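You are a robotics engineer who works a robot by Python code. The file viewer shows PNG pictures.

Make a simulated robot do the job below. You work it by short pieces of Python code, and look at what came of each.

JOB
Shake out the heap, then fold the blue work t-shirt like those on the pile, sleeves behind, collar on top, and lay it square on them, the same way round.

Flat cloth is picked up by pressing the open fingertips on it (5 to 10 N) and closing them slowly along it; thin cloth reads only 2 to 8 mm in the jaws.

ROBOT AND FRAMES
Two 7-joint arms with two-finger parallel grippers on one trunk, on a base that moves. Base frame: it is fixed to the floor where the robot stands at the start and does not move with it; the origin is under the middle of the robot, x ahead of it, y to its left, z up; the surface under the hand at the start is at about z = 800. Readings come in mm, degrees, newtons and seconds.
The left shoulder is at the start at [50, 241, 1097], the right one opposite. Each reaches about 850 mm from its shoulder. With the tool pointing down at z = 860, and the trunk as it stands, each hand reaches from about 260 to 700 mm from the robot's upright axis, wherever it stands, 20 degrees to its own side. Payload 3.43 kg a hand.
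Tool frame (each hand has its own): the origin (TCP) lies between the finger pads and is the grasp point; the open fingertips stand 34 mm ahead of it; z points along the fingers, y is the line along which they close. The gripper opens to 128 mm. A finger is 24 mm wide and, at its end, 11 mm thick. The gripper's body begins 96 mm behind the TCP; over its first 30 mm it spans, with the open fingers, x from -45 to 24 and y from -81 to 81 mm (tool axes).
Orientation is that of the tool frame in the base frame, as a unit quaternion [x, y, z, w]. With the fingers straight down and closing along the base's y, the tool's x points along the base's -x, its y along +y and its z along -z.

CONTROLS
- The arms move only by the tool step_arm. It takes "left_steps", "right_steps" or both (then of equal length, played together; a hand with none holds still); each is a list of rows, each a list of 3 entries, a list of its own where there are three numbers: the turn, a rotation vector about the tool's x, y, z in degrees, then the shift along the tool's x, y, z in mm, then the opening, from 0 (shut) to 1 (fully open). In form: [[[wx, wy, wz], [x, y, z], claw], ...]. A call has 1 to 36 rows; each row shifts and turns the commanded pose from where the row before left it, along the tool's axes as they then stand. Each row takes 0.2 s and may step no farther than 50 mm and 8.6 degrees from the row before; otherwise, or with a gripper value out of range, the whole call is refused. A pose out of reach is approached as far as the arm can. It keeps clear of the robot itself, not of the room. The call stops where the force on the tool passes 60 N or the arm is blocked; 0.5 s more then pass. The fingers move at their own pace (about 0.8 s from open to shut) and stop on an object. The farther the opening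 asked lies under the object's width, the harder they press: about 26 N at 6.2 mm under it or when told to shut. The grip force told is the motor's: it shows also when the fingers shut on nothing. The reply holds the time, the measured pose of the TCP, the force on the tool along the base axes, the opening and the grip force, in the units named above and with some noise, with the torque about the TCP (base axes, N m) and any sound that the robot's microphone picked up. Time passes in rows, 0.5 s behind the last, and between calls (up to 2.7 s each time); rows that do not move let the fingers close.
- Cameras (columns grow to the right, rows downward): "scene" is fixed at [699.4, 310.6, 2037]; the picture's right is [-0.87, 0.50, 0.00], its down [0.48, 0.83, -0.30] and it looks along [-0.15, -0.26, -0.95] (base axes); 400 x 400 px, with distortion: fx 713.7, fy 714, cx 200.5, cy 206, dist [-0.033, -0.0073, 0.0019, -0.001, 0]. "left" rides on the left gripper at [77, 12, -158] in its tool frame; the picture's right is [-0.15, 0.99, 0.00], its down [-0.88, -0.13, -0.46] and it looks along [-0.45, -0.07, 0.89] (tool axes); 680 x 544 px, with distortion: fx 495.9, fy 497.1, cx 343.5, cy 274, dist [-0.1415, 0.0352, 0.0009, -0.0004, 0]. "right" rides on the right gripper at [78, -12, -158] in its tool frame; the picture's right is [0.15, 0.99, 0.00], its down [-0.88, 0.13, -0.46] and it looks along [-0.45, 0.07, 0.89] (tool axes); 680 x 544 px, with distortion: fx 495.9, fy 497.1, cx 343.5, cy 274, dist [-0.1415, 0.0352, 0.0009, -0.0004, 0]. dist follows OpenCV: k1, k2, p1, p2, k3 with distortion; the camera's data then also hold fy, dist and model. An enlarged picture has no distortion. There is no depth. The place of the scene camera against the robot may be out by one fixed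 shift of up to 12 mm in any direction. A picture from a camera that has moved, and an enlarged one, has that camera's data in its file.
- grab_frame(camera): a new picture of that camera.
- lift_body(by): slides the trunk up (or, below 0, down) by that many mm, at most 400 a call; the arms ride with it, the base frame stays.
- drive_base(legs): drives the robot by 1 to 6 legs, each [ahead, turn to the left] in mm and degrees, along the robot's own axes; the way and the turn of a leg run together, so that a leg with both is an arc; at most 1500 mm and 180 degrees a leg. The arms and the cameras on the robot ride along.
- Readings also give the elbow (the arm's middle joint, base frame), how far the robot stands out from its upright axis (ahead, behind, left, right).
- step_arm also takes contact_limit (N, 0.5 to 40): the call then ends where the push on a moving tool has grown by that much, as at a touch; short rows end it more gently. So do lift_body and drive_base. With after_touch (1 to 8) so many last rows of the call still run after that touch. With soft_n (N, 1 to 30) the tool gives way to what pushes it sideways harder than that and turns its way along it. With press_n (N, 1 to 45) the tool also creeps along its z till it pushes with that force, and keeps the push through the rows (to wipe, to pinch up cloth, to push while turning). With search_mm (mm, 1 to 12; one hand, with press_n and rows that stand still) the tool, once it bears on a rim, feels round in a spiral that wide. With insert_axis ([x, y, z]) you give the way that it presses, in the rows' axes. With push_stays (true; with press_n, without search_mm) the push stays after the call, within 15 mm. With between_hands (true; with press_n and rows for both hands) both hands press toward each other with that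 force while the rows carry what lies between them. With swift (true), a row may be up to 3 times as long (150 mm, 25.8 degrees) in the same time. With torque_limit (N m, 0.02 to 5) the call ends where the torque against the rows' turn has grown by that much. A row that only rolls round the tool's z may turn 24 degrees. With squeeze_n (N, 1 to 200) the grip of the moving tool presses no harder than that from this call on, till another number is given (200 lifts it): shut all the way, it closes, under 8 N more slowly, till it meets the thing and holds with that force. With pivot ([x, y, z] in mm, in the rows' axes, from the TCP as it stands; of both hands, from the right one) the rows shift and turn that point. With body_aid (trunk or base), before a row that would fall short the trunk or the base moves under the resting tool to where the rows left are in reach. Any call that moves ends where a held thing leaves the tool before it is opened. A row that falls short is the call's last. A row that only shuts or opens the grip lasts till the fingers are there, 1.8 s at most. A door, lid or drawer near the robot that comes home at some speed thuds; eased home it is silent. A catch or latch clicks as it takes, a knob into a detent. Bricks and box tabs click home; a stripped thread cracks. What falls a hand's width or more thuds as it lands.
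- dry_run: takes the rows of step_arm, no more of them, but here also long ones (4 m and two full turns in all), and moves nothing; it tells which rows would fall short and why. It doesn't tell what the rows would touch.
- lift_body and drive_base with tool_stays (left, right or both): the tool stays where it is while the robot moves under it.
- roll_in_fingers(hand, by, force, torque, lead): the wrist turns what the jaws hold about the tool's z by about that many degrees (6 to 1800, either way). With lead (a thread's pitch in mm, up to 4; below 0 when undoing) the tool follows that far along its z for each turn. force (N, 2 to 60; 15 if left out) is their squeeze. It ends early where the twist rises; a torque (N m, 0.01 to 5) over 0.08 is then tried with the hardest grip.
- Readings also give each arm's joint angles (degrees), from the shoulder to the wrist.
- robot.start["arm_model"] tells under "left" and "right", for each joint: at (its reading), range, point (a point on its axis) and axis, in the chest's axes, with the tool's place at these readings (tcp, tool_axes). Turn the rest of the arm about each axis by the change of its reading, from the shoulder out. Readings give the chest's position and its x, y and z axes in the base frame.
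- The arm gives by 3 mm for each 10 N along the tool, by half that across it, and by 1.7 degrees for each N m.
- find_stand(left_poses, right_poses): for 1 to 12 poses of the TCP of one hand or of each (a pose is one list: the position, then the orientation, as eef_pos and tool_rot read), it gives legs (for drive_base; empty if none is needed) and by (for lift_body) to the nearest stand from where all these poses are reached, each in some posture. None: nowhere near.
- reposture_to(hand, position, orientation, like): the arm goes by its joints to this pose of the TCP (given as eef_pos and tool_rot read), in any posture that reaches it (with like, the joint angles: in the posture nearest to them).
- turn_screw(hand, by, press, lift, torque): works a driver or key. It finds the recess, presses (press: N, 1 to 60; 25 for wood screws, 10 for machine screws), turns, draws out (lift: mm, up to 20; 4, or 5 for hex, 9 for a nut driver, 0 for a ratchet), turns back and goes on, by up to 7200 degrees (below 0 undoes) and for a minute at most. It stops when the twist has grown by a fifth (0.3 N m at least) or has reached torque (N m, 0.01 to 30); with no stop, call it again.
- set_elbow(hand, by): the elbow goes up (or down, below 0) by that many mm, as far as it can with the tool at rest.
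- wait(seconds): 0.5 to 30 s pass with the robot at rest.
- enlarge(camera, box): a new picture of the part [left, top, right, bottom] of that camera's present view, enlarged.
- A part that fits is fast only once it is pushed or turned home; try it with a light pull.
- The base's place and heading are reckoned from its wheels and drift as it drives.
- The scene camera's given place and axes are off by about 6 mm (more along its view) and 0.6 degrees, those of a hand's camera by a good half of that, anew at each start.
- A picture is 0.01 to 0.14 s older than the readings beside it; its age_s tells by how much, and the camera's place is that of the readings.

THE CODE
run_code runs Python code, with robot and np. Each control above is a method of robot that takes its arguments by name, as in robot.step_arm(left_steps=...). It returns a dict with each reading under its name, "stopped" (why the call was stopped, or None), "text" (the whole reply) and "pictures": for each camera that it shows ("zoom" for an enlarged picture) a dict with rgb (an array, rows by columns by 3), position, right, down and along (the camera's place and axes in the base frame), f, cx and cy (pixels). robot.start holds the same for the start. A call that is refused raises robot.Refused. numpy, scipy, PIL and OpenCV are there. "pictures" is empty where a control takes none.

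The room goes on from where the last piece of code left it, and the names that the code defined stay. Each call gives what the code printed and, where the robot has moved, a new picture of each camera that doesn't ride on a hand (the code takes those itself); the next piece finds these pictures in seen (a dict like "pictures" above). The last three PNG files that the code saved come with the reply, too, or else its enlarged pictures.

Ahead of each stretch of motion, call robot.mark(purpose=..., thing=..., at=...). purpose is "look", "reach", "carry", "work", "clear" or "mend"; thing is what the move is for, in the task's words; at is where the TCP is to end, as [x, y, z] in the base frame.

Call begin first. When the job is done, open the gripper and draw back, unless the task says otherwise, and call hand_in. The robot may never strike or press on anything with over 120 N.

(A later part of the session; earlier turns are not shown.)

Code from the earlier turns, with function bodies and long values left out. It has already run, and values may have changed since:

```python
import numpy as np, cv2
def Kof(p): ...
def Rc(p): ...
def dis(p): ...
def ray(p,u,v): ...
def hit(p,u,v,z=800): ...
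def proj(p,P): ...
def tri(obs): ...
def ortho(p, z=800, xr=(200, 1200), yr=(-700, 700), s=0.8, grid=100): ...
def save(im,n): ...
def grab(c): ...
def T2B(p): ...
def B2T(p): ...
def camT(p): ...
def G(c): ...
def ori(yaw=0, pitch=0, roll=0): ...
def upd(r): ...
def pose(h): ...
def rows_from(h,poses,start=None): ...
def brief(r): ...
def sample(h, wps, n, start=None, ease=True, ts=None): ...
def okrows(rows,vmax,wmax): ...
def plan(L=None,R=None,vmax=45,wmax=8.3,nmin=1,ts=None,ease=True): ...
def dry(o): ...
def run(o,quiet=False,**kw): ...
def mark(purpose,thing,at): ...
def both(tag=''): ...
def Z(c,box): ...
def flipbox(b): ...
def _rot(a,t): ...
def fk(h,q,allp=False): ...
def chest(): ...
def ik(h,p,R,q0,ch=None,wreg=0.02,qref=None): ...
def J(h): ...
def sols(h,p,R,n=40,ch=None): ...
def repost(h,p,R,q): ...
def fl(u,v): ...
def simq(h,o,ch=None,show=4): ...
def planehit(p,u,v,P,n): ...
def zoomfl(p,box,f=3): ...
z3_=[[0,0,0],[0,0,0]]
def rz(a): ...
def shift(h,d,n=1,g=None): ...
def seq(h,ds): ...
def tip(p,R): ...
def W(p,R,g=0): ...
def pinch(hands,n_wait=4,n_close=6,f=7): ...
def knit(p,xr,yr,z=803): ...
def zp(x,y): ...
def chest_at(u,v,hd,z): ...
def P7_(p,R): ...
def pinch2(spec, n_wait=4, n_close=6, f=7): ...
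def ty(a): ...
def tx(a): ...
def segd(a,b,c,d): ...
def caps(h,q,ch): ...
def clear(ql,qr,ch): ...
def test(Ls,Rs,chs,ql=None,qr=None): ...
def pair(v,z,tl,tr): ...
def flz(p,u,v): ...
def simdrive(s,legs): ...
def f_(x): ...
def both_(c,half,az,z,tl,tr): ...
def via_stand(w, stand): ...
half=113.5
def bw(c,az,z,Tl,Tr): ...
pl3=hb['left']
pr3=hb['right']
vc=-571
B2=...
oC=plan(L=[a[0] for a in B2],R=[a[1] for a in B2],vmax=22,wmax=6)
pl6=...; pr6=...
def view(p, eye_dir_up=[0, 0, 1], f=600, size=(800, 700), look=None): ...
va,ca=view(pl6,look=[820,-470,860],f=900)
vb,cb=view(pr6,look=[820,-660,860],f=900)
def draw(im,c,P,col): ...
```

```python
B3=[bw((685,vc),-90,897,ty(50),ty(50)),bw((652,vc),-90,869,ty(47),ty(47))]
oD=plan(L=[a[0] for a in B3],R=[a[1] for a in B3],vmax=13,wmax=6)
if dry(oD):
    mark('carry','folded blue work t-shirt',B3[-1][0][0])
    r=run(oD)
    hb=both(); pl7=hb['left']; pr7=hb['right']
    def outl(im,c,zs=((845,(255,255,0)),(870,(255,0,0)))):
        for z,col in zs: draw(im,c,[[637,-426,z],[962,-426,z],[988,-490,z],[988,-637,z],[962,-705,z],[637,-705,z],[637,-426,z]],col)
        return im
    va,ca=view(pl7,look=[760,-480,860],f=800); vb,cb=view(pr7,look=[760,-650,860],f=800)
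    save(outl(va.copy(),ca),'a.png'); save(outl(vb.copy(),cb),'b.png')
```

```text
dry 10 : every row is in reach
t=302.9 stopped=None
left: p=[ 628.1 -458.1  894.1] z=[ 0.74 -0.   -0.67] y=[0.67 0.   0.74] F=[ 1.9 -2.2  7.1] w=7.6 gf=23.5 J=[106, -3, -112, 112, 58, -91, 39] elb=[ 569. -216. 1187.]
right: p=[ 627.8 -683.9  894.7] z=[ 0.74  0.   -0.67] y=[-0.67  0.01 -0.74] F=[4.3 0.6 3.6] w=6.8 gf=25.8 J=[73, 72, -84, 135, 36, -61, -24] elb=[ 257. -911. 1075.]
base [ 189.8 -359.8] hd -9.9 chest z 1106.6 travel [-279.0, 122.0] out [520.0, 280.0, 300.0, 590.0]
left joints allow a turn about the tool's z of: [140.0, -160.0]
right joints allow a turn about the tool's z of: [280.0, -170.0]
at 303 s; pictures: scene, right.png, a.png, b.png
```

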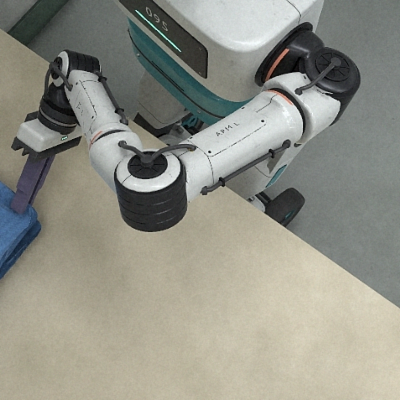

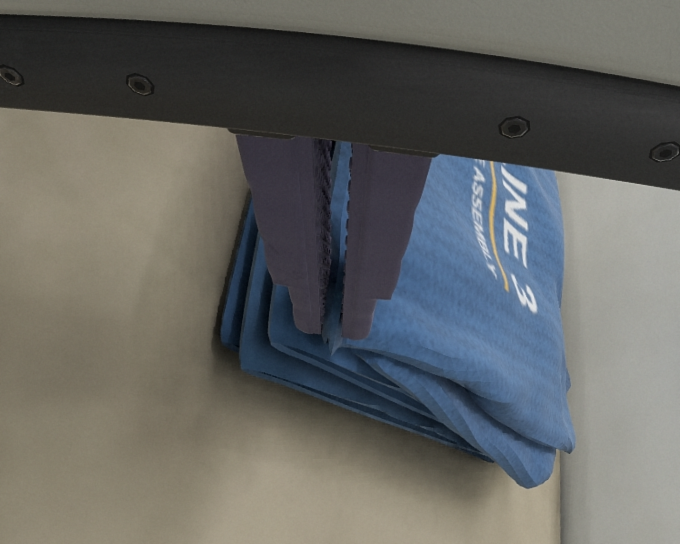

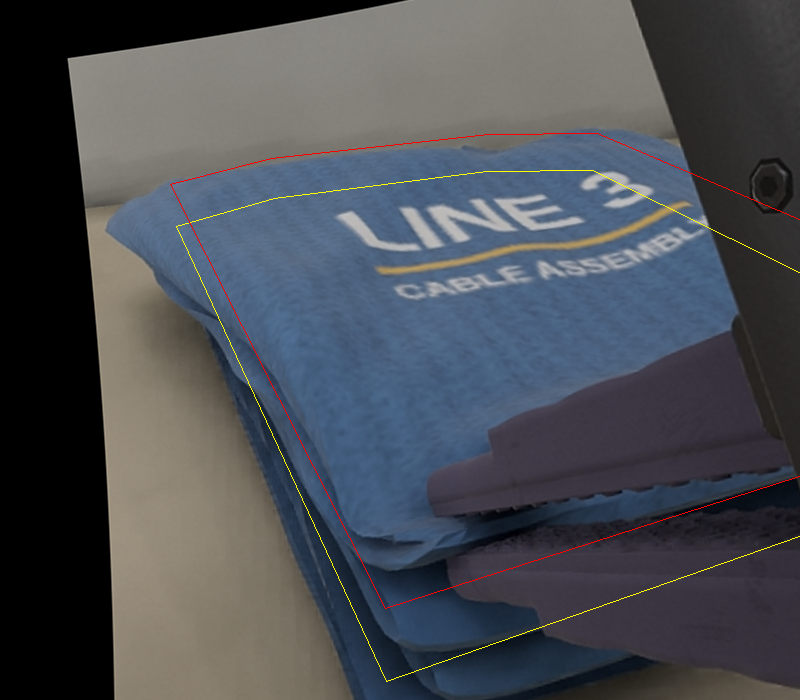

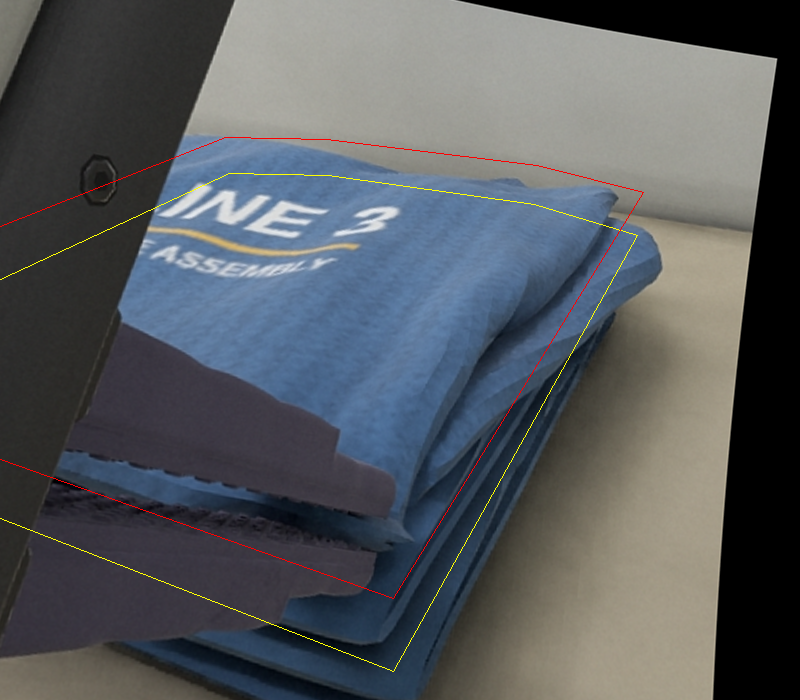

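```python
for n,a,b in [('N',(457,222),(220,208)),('E',(524,213),(276,218)),('3',(622,187),(372,221)),('line end',(690,206),(358,246))]:
    print(n,tri([(ca,*a),(cb,*b)]))
print('left shoulder',[hit(ca,106,228,z).round() for z in (850,860,870)])
print('right shoulder',[hit(cb,616,192,z).round() for z in (860,870,880)])
print('right low',[hit(cb,662,265,z).round() for z in (845,855,865)])
print('pile nl',[hit(ca,403,648,z).round() for z in (845,850,855)],'nr',[hit(cb,381,642,z).round() for z in (845,850,855)])
print('fold nl',[hit(ca,380,568,z).round() for z in (865,870,875)],'nr',[hit(cb,415,541,z).round() for z in (865,870,875)])
# the pile's own print, from the earlier pictures
save(np.hstack([ortho(pl3,z=853,xr=(560,1060),yr=(-780,-330),s=1.2,grid=50),ortho(pr3,z=853,xr=(560,1060),yr=(-780,-330),s=1.2,grid=50)]),'o.png')
```

```text
N (array([ 815.11, -529.88,  883.14]), [np.float64(1.260840140165987), np.float64(1.2608401401659106)])
E (array([ 813.41, -562.46,  883.46]), [np.float64(1.122162290827183), np.float64(1.1221622908275546)])
3 (array([ 811.64, -612.95,  890.02]), [np.float64(0.8310126609878555), np.float64(0.8310126609876878)])
line end (array([ 777.79, -623.56,  891.53]), [np.float64(0.12346509686100954), np.float64(0.1234650968607773)])
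left shoulder [array([ 962., -389.,  850.]), array([ 934., -388.,  860.]), array([ 906., -388.,  870.])]
right shoulder [array([ 988., -686.,  860.]), array([ 956., -691.,  870.]), array([ 925., -696.,  880.])]
right low [array([ 924., -725.,  845.]), array([ 899., -727.,  855.]), array([ 874., -729.,  865.])]
pile nl [array([ 645., -433.,  845.]), array([ 641., -432.,  850.]), array([ 637., -430.,  855.])] nr [array([ 644., -698.,  845.]), array([ 640., -700.,  850.]), array([ 636., -702.,  855.])]
fold nl [array([ 654., -431.,  865.]), array([ 649., -429.,  870.]), array([ 644., -427.,  875.])] nr [array([ 661., -700.,  865.]), array([ 656., -702.,  870.]), array([ 651., -704.,  875.])]
at 303 s; pictures: o.png
```

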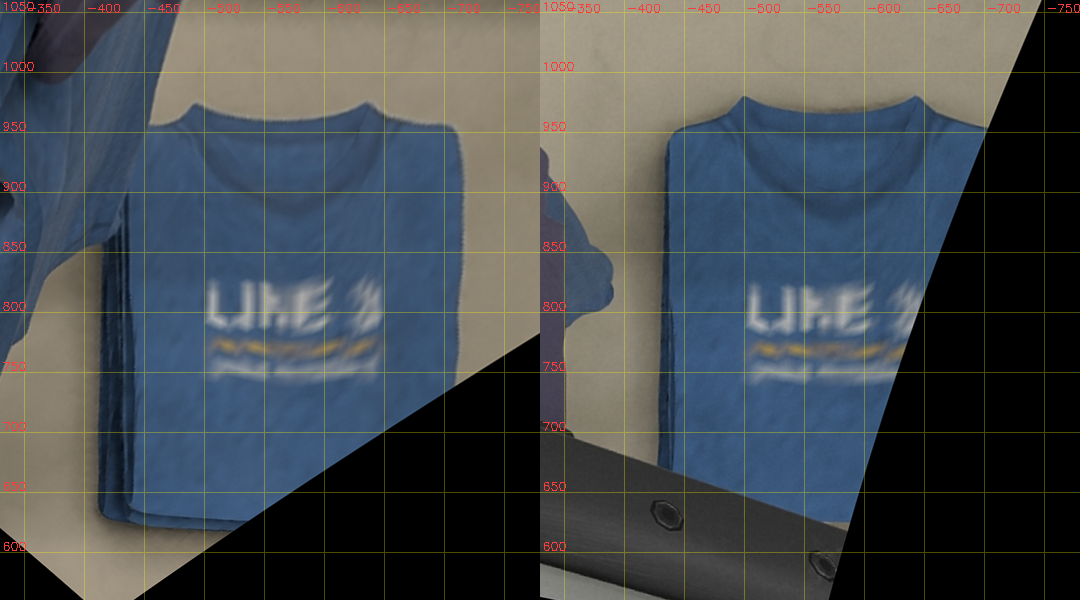

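```python
def bwg(c,z,t,g,h=half):
    a,b=both_(c,h,-90,z,ty(t)*ori(-90),ty(t)*ori(90)); return (a[0],a[1],g),(b[0],b[1],g)
w1=bwg((641,vc),871,47,0)
o1=plan(L=[w1[0]],R=[w1[1]],vmax=6)
o1['left_steps']+= [z3_+[0.1],z3_+[0.22]]; o1['right_steps']+=[z3_+[0.1],z3_+[0.22]]
W2=[bwg((618,vc),880,44,0.22),bwg((625,vc),945,36,0.3),bwg((730,vc),1080,22,0.4,h=125)]
# dry run of the whole
pa=w1[0]; pb=w1[1]
def cont(h,wps,start,n): return rows_from(h,sample(h,wps,n,start=start,ts=[0.25,0.5,1.0]),start=start[:2])
o2={'left_steps':cont('left',[w[0] for w in W2],(pa[0],pa[1],0.22),11),'right_steps':cont('right',[w[1] for w in W2],(pb[0],pb[1],0.22),11)}
print(okrows(o2['left_steps'],49,8.5),okrows(o2['right_steps'],49,8.5))
oo={k:o1[k]+o2[k] for k in o1}
dry(oo)
```

```text
True True
dry 16 : every row is in reach
at 306 s; pictures: scene
```

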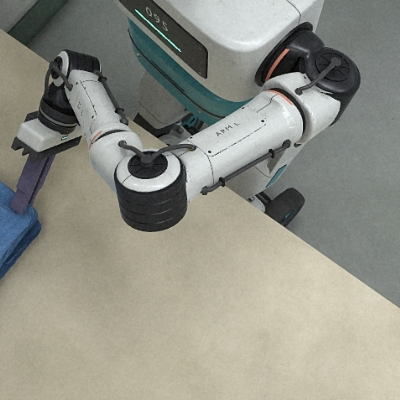

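```python
mark('carry','folded blue work t-shirt',w1[0][0])
r=run(o1,quiet=True); print(r['stopped'],r['left_gripper_width'],r['right_gripper_width'])
mark('clear','folded blue work t-shirt',W2[-1][0][0])
o2={'left_steps':rows_from('left',sample('left',[w[0] for w in W2],11,ts=[0.25,0.5,1.0])),'right_steps':rows_from('right',sample('right',[w[1] for w in W2],11,ts=[0.25,0.5,1.0]))}
r=run(o2)
hb=both(); pl8=hb['left']; pr8=hb['right']
def top2(pl,pr,z=875):
    ims=[]
    for p in (pl,pr):
        im=ortho(p,z=z,xr=(580,1060),yr=(-790,-340),s=1.3,grid=50)
        pts=np.array([[637,-426],[962,-426],[988,-490],[988,-637],[962,-705],[637,-705]])
        cv2.polylines(im,[np.stack([(-340-pts[:,1])*1.3,(1060-pts[:,0])*1.3],1).astype(np.int32)],True,(255,0,0),1); ims.append(im)
    return np.hstack(ims)
save(top2(pl8,pr8),'o.png')
```

```text
None 28.4 28.0
t=311.0 stopped=None
left: p=[ 716.6 -445.  1111.9] z=[ 0.38 -0.   -0.93] y=[ 0.93 -0.    0.38] F=[ 0.   0.9 -0.5] w=49.4 gf=0.0 J=[117, 6, -86, 72, 92, -99, -16] elb=[ 554. -164. 1250.]
right: p=[ 718.6 -696.3 1111.8] z=[ 0.37  0.01 -0.93] y=[-0.93 -0.   -0.37] F=[-1.1  0.4 -1.9] w=52.0 gf=0.0 J=[106, 40, -73, 79, 86, -100, -60] elb=[ 405. -828. 1182.]
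base [ 189.7 -359.8] hd -9.9 chest z 1106.7 travel [-279.0, 122.0] out [630.0, 280.0, 320.0, 490.0]
left joints allow a turn about the tool's z of: [150.0, -190.0]
right joints allow a turn about the tool's z of: [230.0, -110.0]
at 311 s; pictures: scene, left.png, right.png, o.png
```

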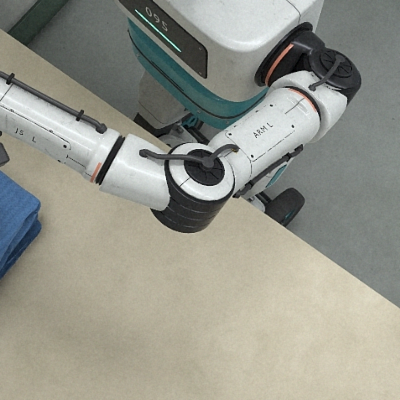

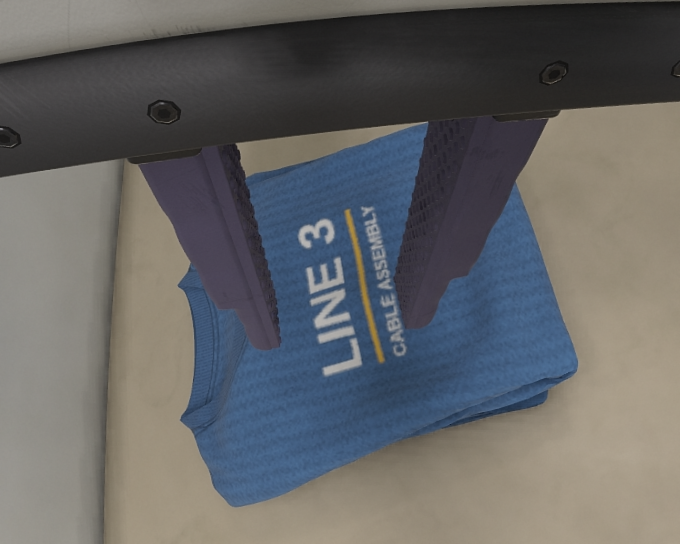

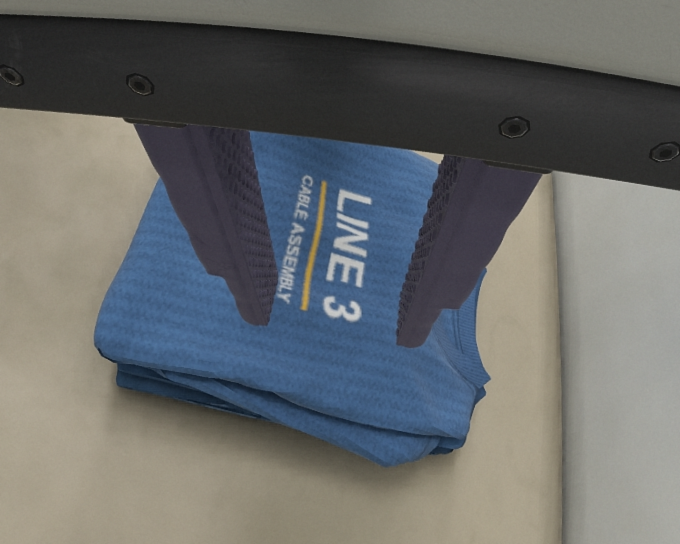

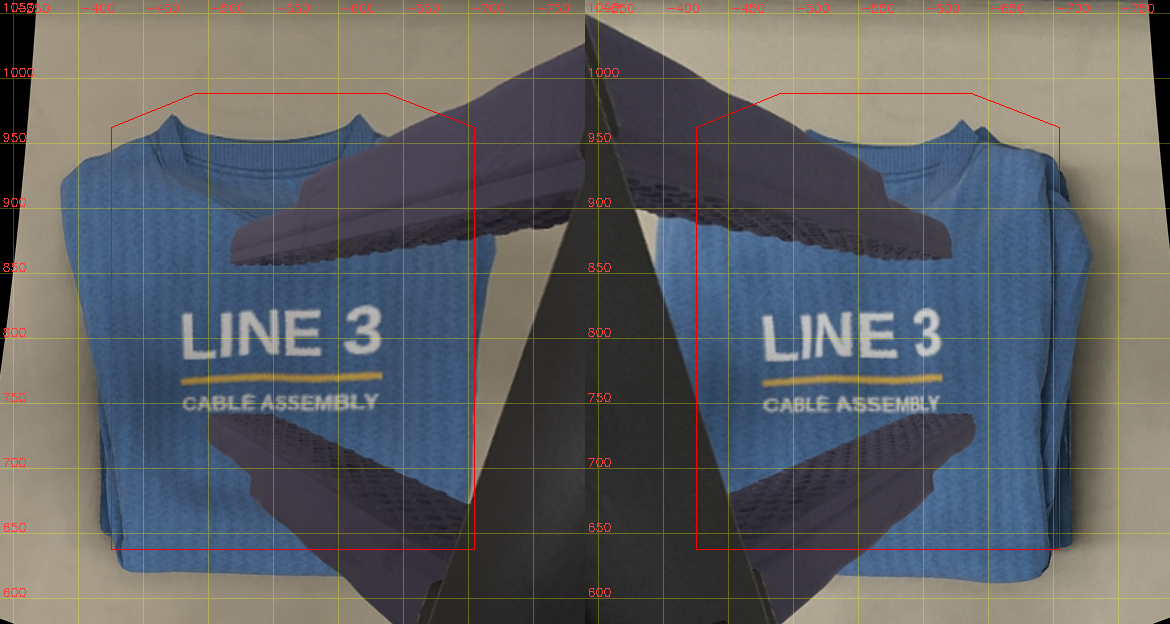

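```python
def flipbox_(b): return [680-b[2],544-b[3],680-b[0],544-b[1]]
zl=Z('left',flipbox_([150,250,450,530])); zr=Z('right',flipbox_([250,250,520,490])); zr2=Z('right',flipbox_([70,250,330,460]))
for n,z_ in (('a',zl),('b',zr),('c',zr2)): save(z_['rgb'][::-1,::-1].copy(),n+'.png'); print(z_['rgb'].shape)
print('collar tip R',tri([(pl8,*fl(178,286)),(pr8,*fl(491,378))]))
print('L corner of print',tri([(pl8,*fl(324,373)),(pr8,*fl(371,197))]))
print('line ends',tri([(pl8,*fl(380,361)),(pr8,*fl(324,181))]),tri([(pl8,*fl(347,210)),(pr8,*fl(304,310))]))
print('scene near-left'); zs=Z('scene',[0,150,130,300]); 
```

```text
(545, 680, 3)
(545, 680, 3)
(545, 680, 3)
collar tip R (array([ 981.65, -623.48,  860.17]), [np.float64(1.0429478586139924), np.float64(1.0429478586140266)])
L corner of print (array([ 815.23, -480.11,  881.91]), [np.float64(0.5650999972771874), np.float64(0.5650999972772472)])
line ends (array([ 765.74, -478.97,  878.41]), [np.float64(1.1000071873559605), np.float64(1.1000071873561144)]) (array([ 766.59, -621.43,  891.36]), [np.float64(0.21447252049556773), np.float64(0.21447252049515514)])
scene near-left
at 311 s; pictures: a.png, b.png, c.png
```

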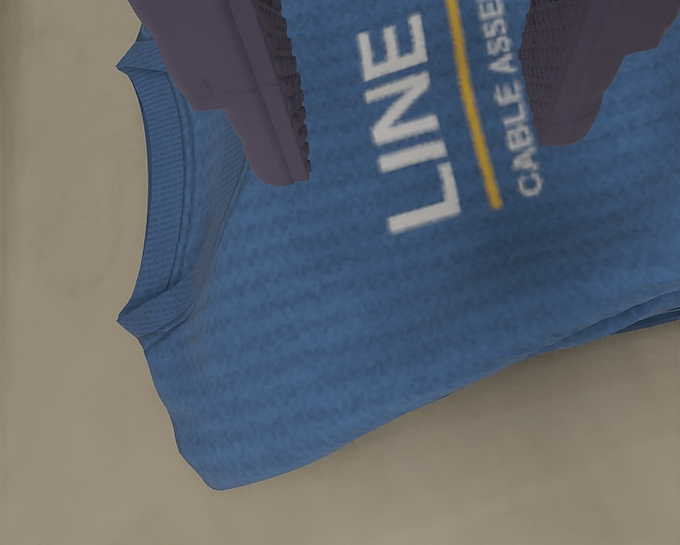

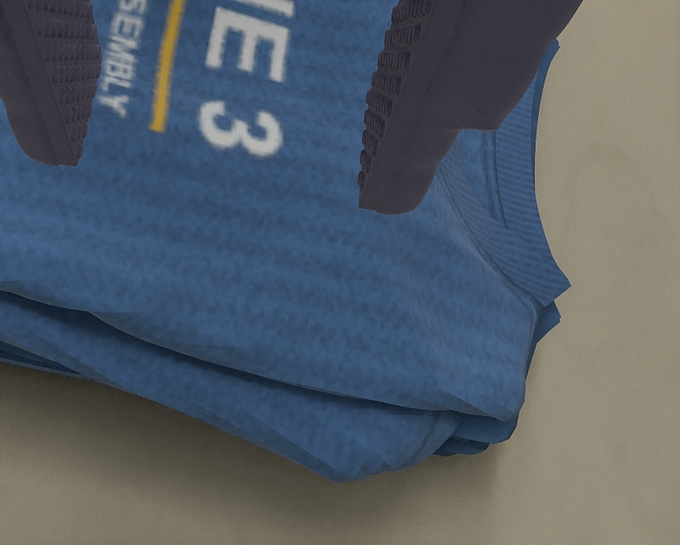

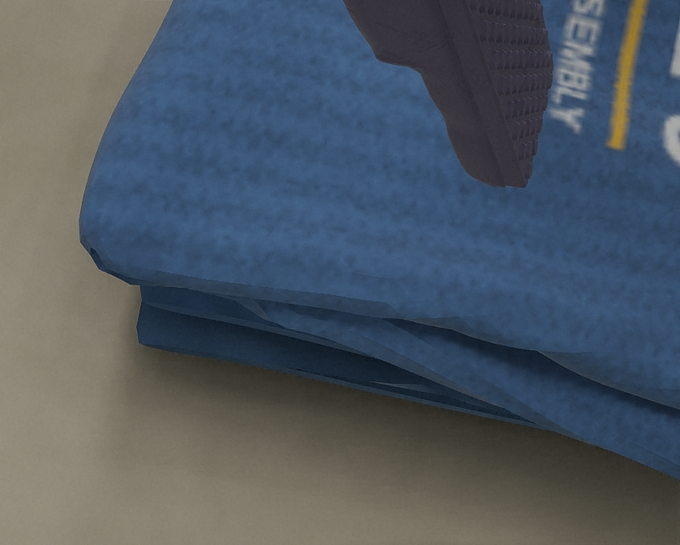

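```python
RL=ty(44)*ori(-90); RR_=ty(44)*ori(90)
Lw=[W([880,-446,945],ty(38)*ori(-90),0.0),W([930,-446,895],RL,0),W([932,-446,868],RL,0)]
Rw=[W([880,-672,945],ty(38)*ori(90),0.0),W([932,-668,895],RR_,0),W([935,-668,868],RR_,0)]
oE=plan(L=Lw,R=Rw,vmax=42,ts=[0.55,0.8,1.0])
ok=dry(oE)
chk={k:oE[k]+rows_from(k.split('_')[0],[W(p,R_,0)],start=w[:2]) for k,p,R_,w in (('left_steps',[952,-478,855],RL,Lw[-1]),('right_steps',[955,-686,855],RR_,Rw[-1]))}
ok2=dry(chk); simq('left',chk,show=20); simq('right',chk,show=20)
if ok and ok2:
    mark('reach','blue work t-shirt, shoulders',Lw[-1][0])
    r=run(oE)
    hb=both(); pl9=hb['left']; pr9=hb['right']
    va,ca=view(pl9,look=[930,-450,860],f=700); vb,cb=view(pr9,look=[930,-670,860],f=700)
    save(np.hstack([outl(va.copy(),ca,zs=((850,(255,255,0)),))[100:650,100:750],outl(vb.copy(),cb,zs=((850,(255,255,0)),))[100:650,50:700]]),'a.png')
```

```text
dry 10 : every row is in reach
dry 11 : every row is in reach
left 10 [ 928. -478.  879.] [  88.  -11. -105.   32.   62.  -57.  -23.] 0.0 [ 564. -258. 1093.]
right 10 [ 931. -686.  879.] [ 80.  20. -80.  46.  64. -47. -69.] 0.0 [ 473. -746. 1060.]
t=313.4 stopped=None
left: p=[ 907.5 -446.3  895.6] z=[ 0.7  -0.   -0.72] y=[0.72 0.   0.7 ] F=[-2.7 -1.1  9.5] w=0.0 gf=19.0 J=[93, 1, -107, 54, 59, -62, -13] elb=[ 584. -198. 1120.]
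right: p=[ 911.4 -669.1  895.4] z=[ 0.7  -0.01 -0.71] y=[-0.71 -0.   -0.7 ] F=[-0.6 -0.7  5.1] w=0.0 gf=20.3 J=[81, 25, -82, 58, 60, -50, -59] elb=[ 463. -766. 1068.]
base [ 189.7 -359.8] hd -9.9 chest z 1107.9 travel [-279.0, 122.0] out [800.0, 280.0, 300.0, 420.0]
left joints allow a turn about the tool's z of: [160.0, -220.0]
right joints allow a turn about the tool's z of: [280.0, -120.0]
at 314 s; pictures: scene, left.png, right.png, a.png
```

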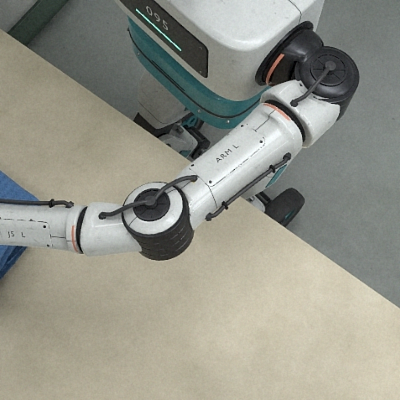

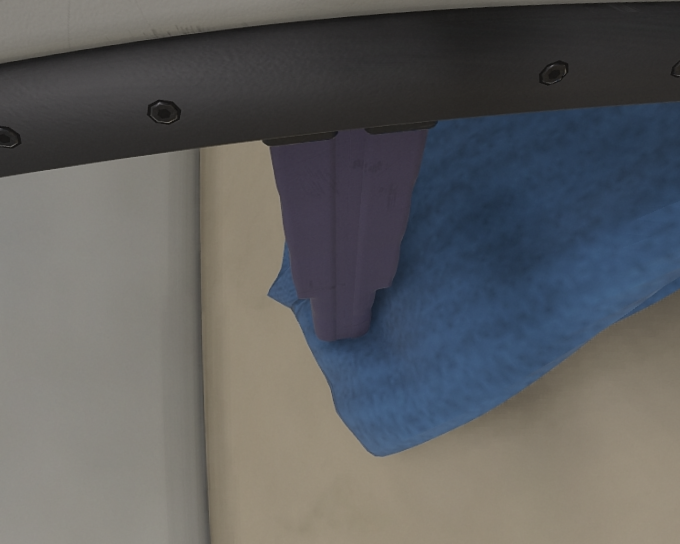

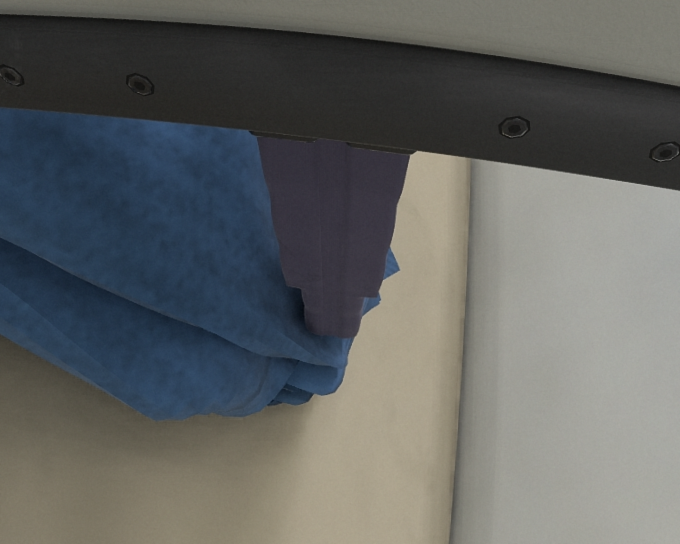

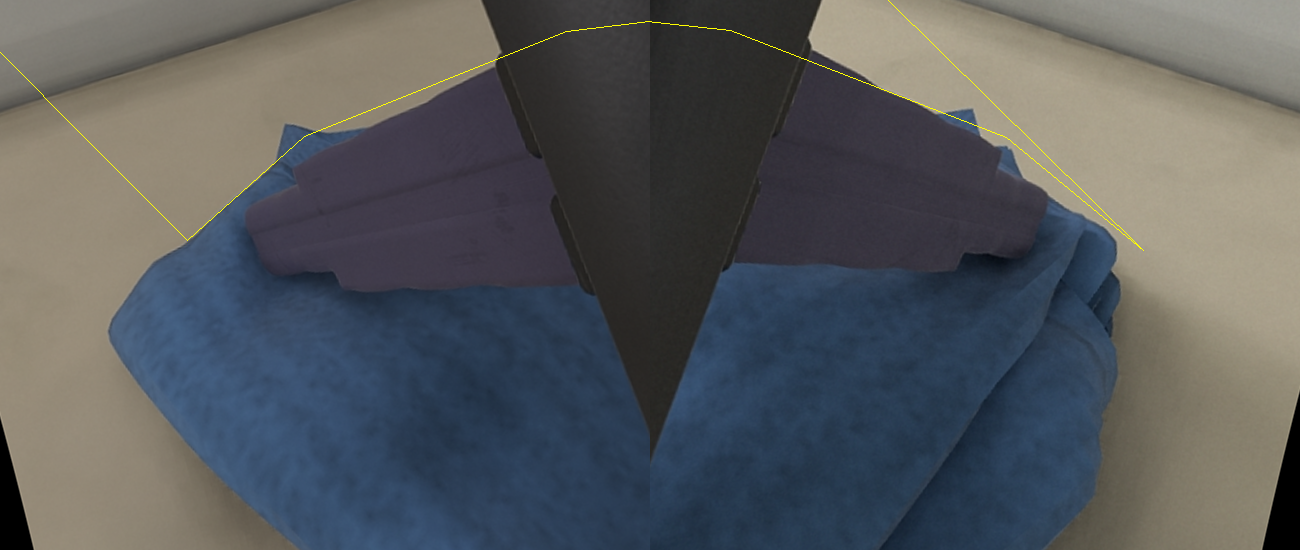

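```python
mark('work','blue work t-shirt, shoulders',pose('left')[0]+[7,-32,0])
o={'left_steps':[z3_+[0.0]]*2+shift('left',[7,-32,0],8),'right_steps':[z3_+[0.0]]*2+shift('right',[7,-16,0],8)}
r=run(o,press_n=4)
hb=both(); pl10=hb['left']; pr10=hb['right']
def vv(pl,pr,lk=([930,-450,860],[930,-670,860]),f=700):
    global va,ca,vb,cb
    va,ca=view(pl,look=lk[0],f=f); vb,cb=view(pr,look=lk[1],f=f)
    ims=[]
    for im,c in ((va.copy(),ca),(vb.copy(),cb)):
        P=np.array([[637,-426],[962,-426],[988,-490],[988,-637],[962,-705],[637,-705],[637,-426]],float)
        Q=np.vstack([np.linspace(a,b,20) for a,b in zip(P[:-1],P[1:])]); Q=np.c_[Q,np.full(len(Q),850)]
        uv=proj(c,Q)
        for a,b in zip(uv[:-1],uv[1:]):
            if a[0]>-5e3 and b[0]>-5e3: cv2.line(im,tuple(int(x) for x in a),tuple(int(x) for x in b),(255,255,0),1)
        ims.append(im)
    save(np.hstack([ims[0][100:700,100:750],ims[1][100:700,50:700]]),'a.png')
vv(pl10,pr10)
```

```text
t=315.9 stopped=None
left: p=[ 912.2 -478.   895.1] z=[ 0.69 -0.   -0.72] y=[0.72 0.   0.69] F=[-0.3  0.8  1.3] w=0.0 gf=18.8 J=[91, -7, -105, 42, 61, -61, -18] elb=[ 572. -239. 1109.]
right: p=[ 917.7 -683.4  895.5] z=[ 0.7  -0.   -0.72] y=[-0.72 -0.   -0.7 ] F=[-1.2  1.4  3.9] w=0.0 gf=19.8 J=[81, 24, -81, 54, 62, -49, -64] elb=[ 463. -765. 1067.]
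base [ 189.6 -359.9] hd -9.9 chest z 1107.7 travel [-279.0, 122.0] out [800.0, 280.0, 300.0, 420.0]
left joints allow a turn about the tool's z of: [150.0, -200.0]
right joints allow a turn about the tool's z of: [280.0, -110.0]
at 316 s; pictures: scene, left.png, right.png, a.png
```

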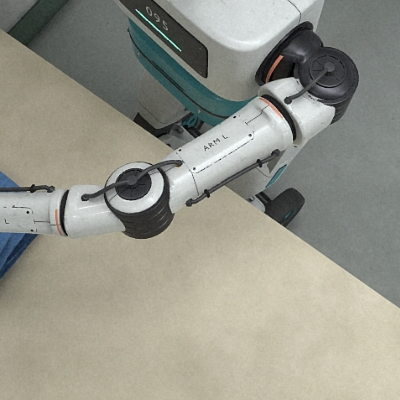

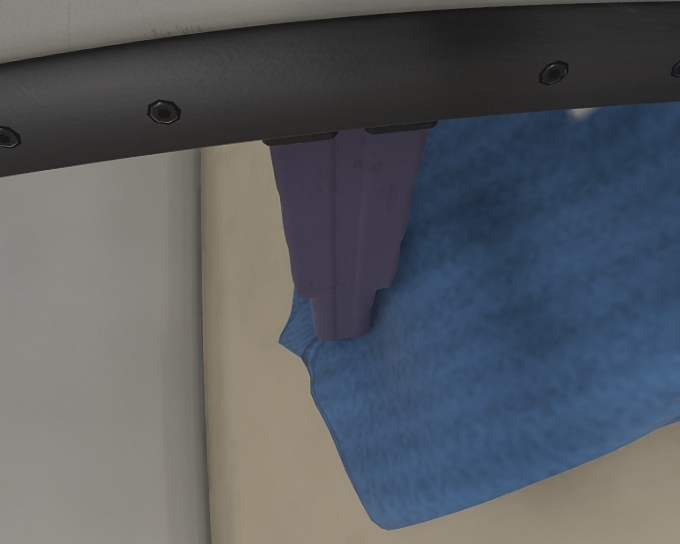

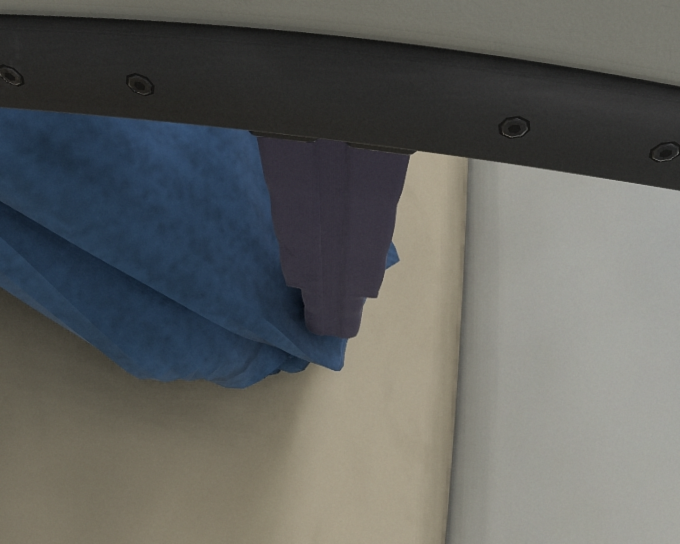

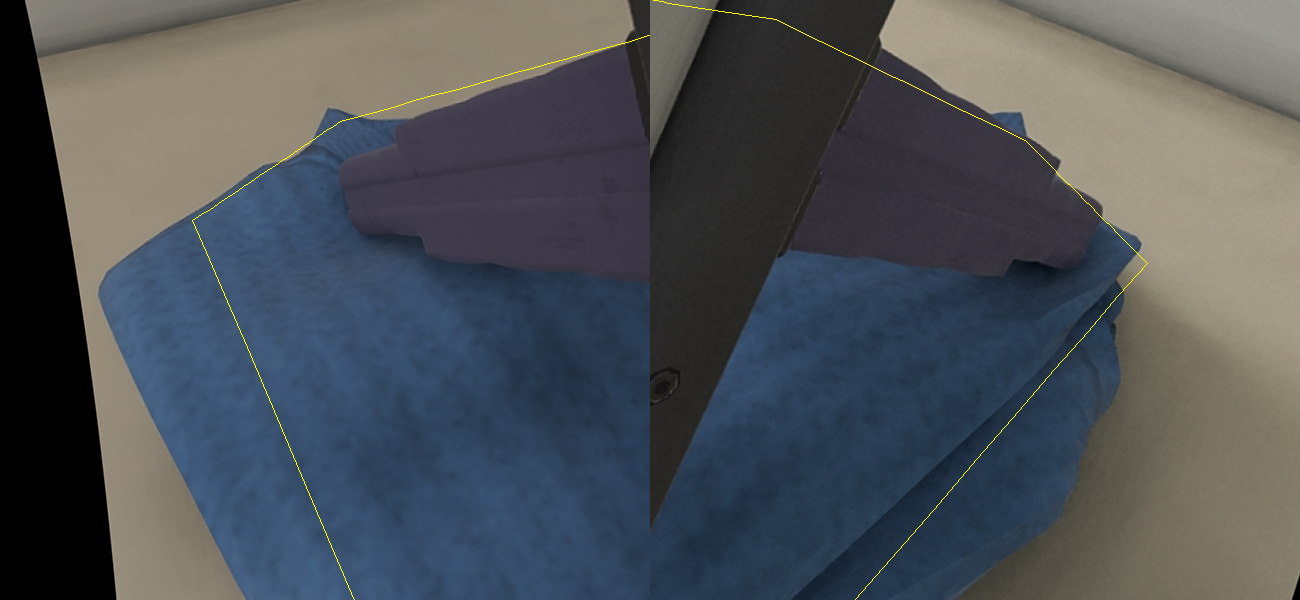

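```python
print('left corner',hit(ca,100+100,290+100,856).round(),'right corner',hit(cb,1140-650+50,245+100,860).round(),'hem corner',hit(cb,1062-650+50,510+100,858).round())
mark('work','blue work t-shirt, shoulders',pose('left')[0]+[2,-22,0])
o={'left_steps':[z3_+[0.0]]*3+shift('left',[1,-22,0],7),'right_steps':[z3_+[0.0]]*3+shift('right',[0,-7,0],7)}
r=run(o,press_n=7)
hb=both(); pl11=hb['left']; pr11=hb['right']; vv(pl11,pr11)
```

```text
left corner [ 941. -393.  856.] right corner [ 959. -703.  860.] hem corner [ 876. -731.  858.]
t=318.5 stopped=None
left: p=[ 919.3 -498.   892.8] z=[ 0.7   0.   -0.72] y=[0.72 0.   0.7 ] F=[0.3 2.8 7.7] w=0.0 gf=19.0 J=[88, -15, -104, 27, 62, -58, -25] elb=[ 553. -280. 1095.]
right: p=[ 921.9 -689.5  894.6] z=[ 0.7  -0.   -0.71] y=[-0.71 -0.   -0.7 ] F=[-0.9  3.1  7.2] w=0.0 gf=20.3 J=[81, 24, -80, 52, 63, -48, -66] elb=[ 465. -761. 1066.]
base [ 189.7 -359.8] hd -9.9 chest z 1107.8 travel [-279.0, 122.0] out [810.0, 280.0, 300.0, 410.0]
left joints allow a turn about the tool's z of: [150.0, -200.0]
right joints allow a turn about the tool's z of: [290.0, -110.0]
at 319 s; pictures: scene, left.png, right.png, a.png
```

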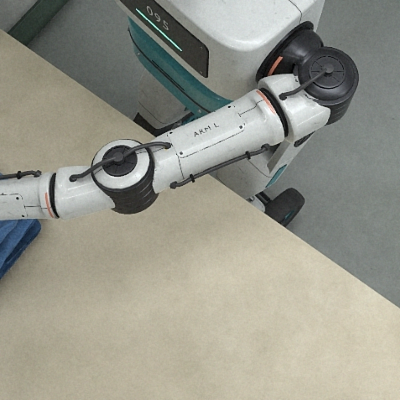

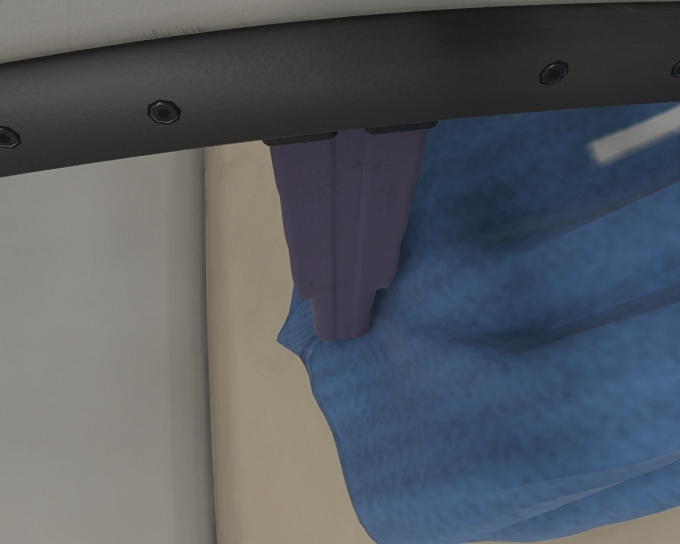

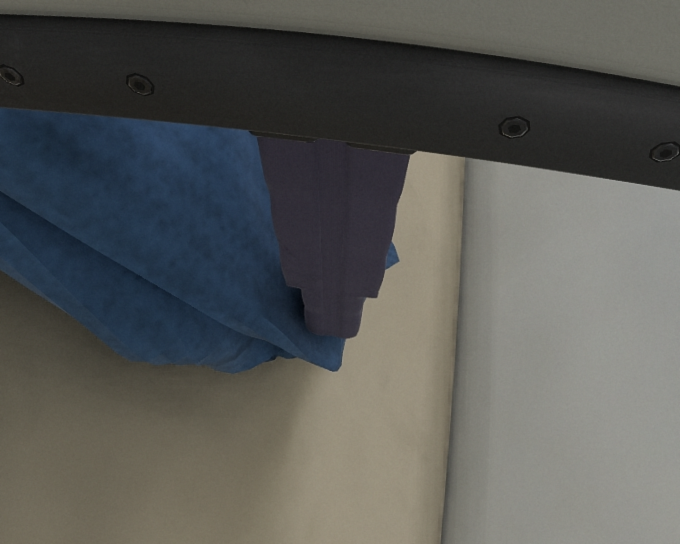

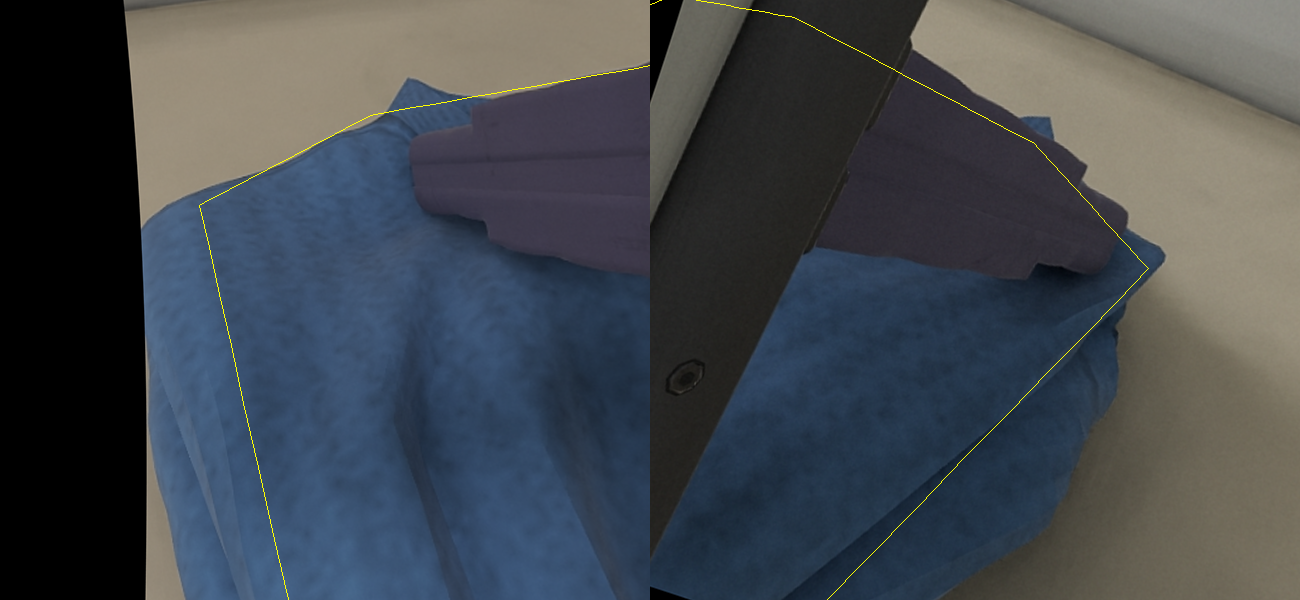

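```python
tl_=pose('left')[0]+pose('left')[1].apply([0,0,34]); tr_=pose('right')[0]+pose('right')[1].apply([0,0,34])
Lw=[W(tl_+[-4,0,30],RL,0),W([860,-470,1000],ty(35)*ori(-90),0),W([800,-450,1080],ty(24)*ori(-90),0)]
Rw=[W(tr_+[-4,0,30],RR_,0),W([860,-695,1000],ty(35)*ori(90),0),W([800,-700,1080],ty(26)*ori(90),0)]
oF=plan(L=Lw,R=Rw,vmax=42,ts=[0.25,0.7,1.0])
if dry(oF):
    mark('clear','blue work t-shirt',Lw[-1][0])
    r=run(oF)
    hb=both(); pl12=hb['left']; pr12=hb['right']; save(top2(pl12,pr12,z=865),'o.png')
```

```text
dry 10 : every row is in reach
t=324.2 stopped=None
left: p=[ 786.9 -451.  1108.4] z=[ 0.4  -0.01 -0.92] y=[ 0.92 -0.01  0.4 ] F=[-2.1 -0.1  2.7] w=0.0 gf=18.6 J=[113, 0, -86, 53, 85, -96, -29] elb=[ 557. -198. 1230.]
right: p=[ 787.6 -701.8 1105.6] z=[ 0.43 -0.   -0.9 ] y=[-0.9   0.01 -0.43] F=[ 0.5 -0.1 -3. ] w=0.0 gf=20.5 J=[105, 31, -75, 64, 82, -93, -68] elb=[ 434. -795. 1184.]
base [ 189.7 -359.8] hd -9.9 chest z 1106.4 travel [-279.0, 122.0] out [670.0, 280.0, 290.0, 460.0]
left joints allow a turn about the tool's z of: [140.0, -200.0]
right joints allow a turn about the tool's z of: [240.0, -100.0]
at 324 s; pictures: scene, left.png, right.png, o.png
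```

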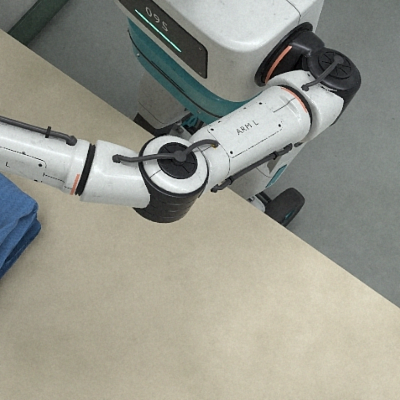

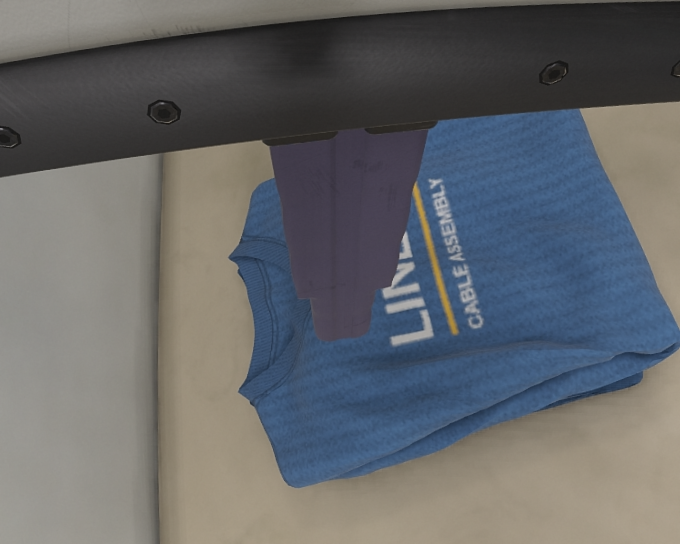

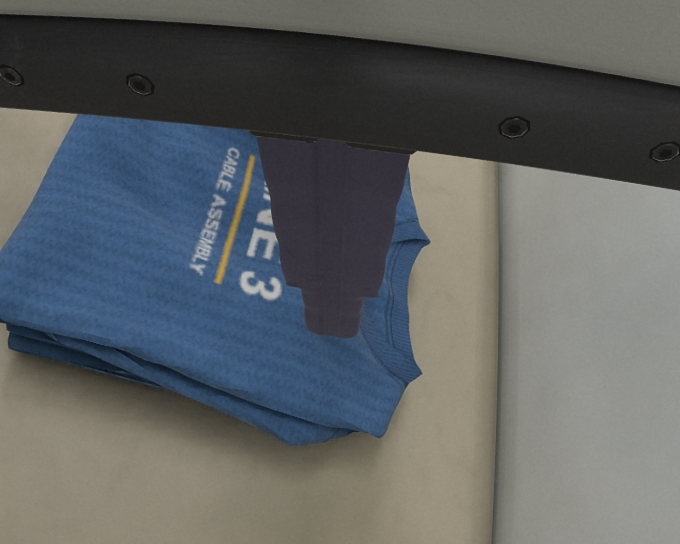

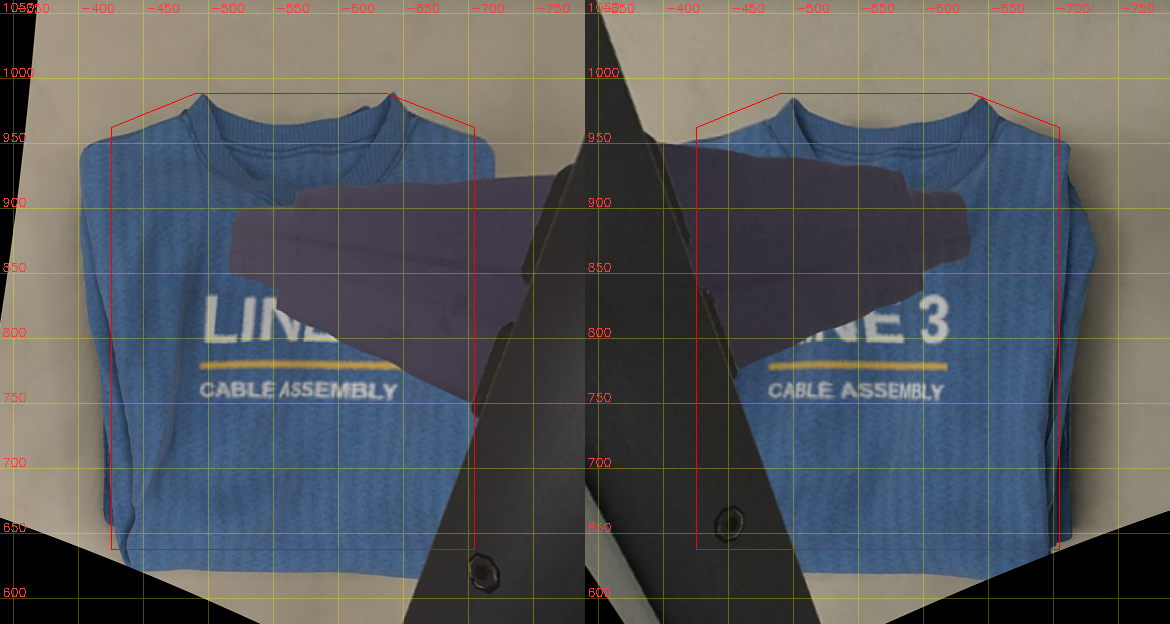

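```python
Lw=[W([880,-385,950],ty(38)*ori(-90),0),W([914,-374,880],RL,0),W([918,-376,849],RL,0)]
Rw=[W([855,-750,950],ty(38)*ori(90),0),W([881,-760,880],RR_,0),W([884,-759,849],RR_,0)]
oG=plan(L=Lw,R=Rw,vmax=42,ts=[0.55,0.82,1.0])
if dry(oG):
    mark('reach','blue work t-shirt, side edges',Lw[-1][0])
    r=run(oG)
    hb=both(); pl13=hb['left']; pr13=hb['right']; vv(pl13,pr13,lk=([890,-420,860],[870,-715,860]))
```

```text
dry 10 : every row is in reach
t=326.6 stopped=None
left: p=[ 894.8 -375.3  872.9] z=[ 0.7   0.   -0.72] y=[0.72 0.   0.7 ] F=[-0.8  0.   3.9] w=0.0 gf=18.5 J=[91, 16, -104, 72, 50, -64, -8] elb=[ 591. -117. 1107.]
right: p=[ 860.1 -759.8  873. ] z=[ 0.69 -0.   -0.72] y=[-0.72 -0.01 -0.69] F=[1.5 1.4 0.3] w=0.0 gf=20.6 J=[76, 41, -78, 69, 62, -48, -65] elb=[ 405. -833. 1053.]
base [ 189.7 -359.8] hd -9.9 chest z 1107.2 travel [-279.0, 122.0] out [760.0, 280.0, 380.0, 490.0]
left joints allow a turn about the tool's z of: [170.0, -230.0]
right joints allow a turn about the tool's z of: [300.0, -110.0]
at 327 s; pictures: scene, left.png, right.png, a.png
```

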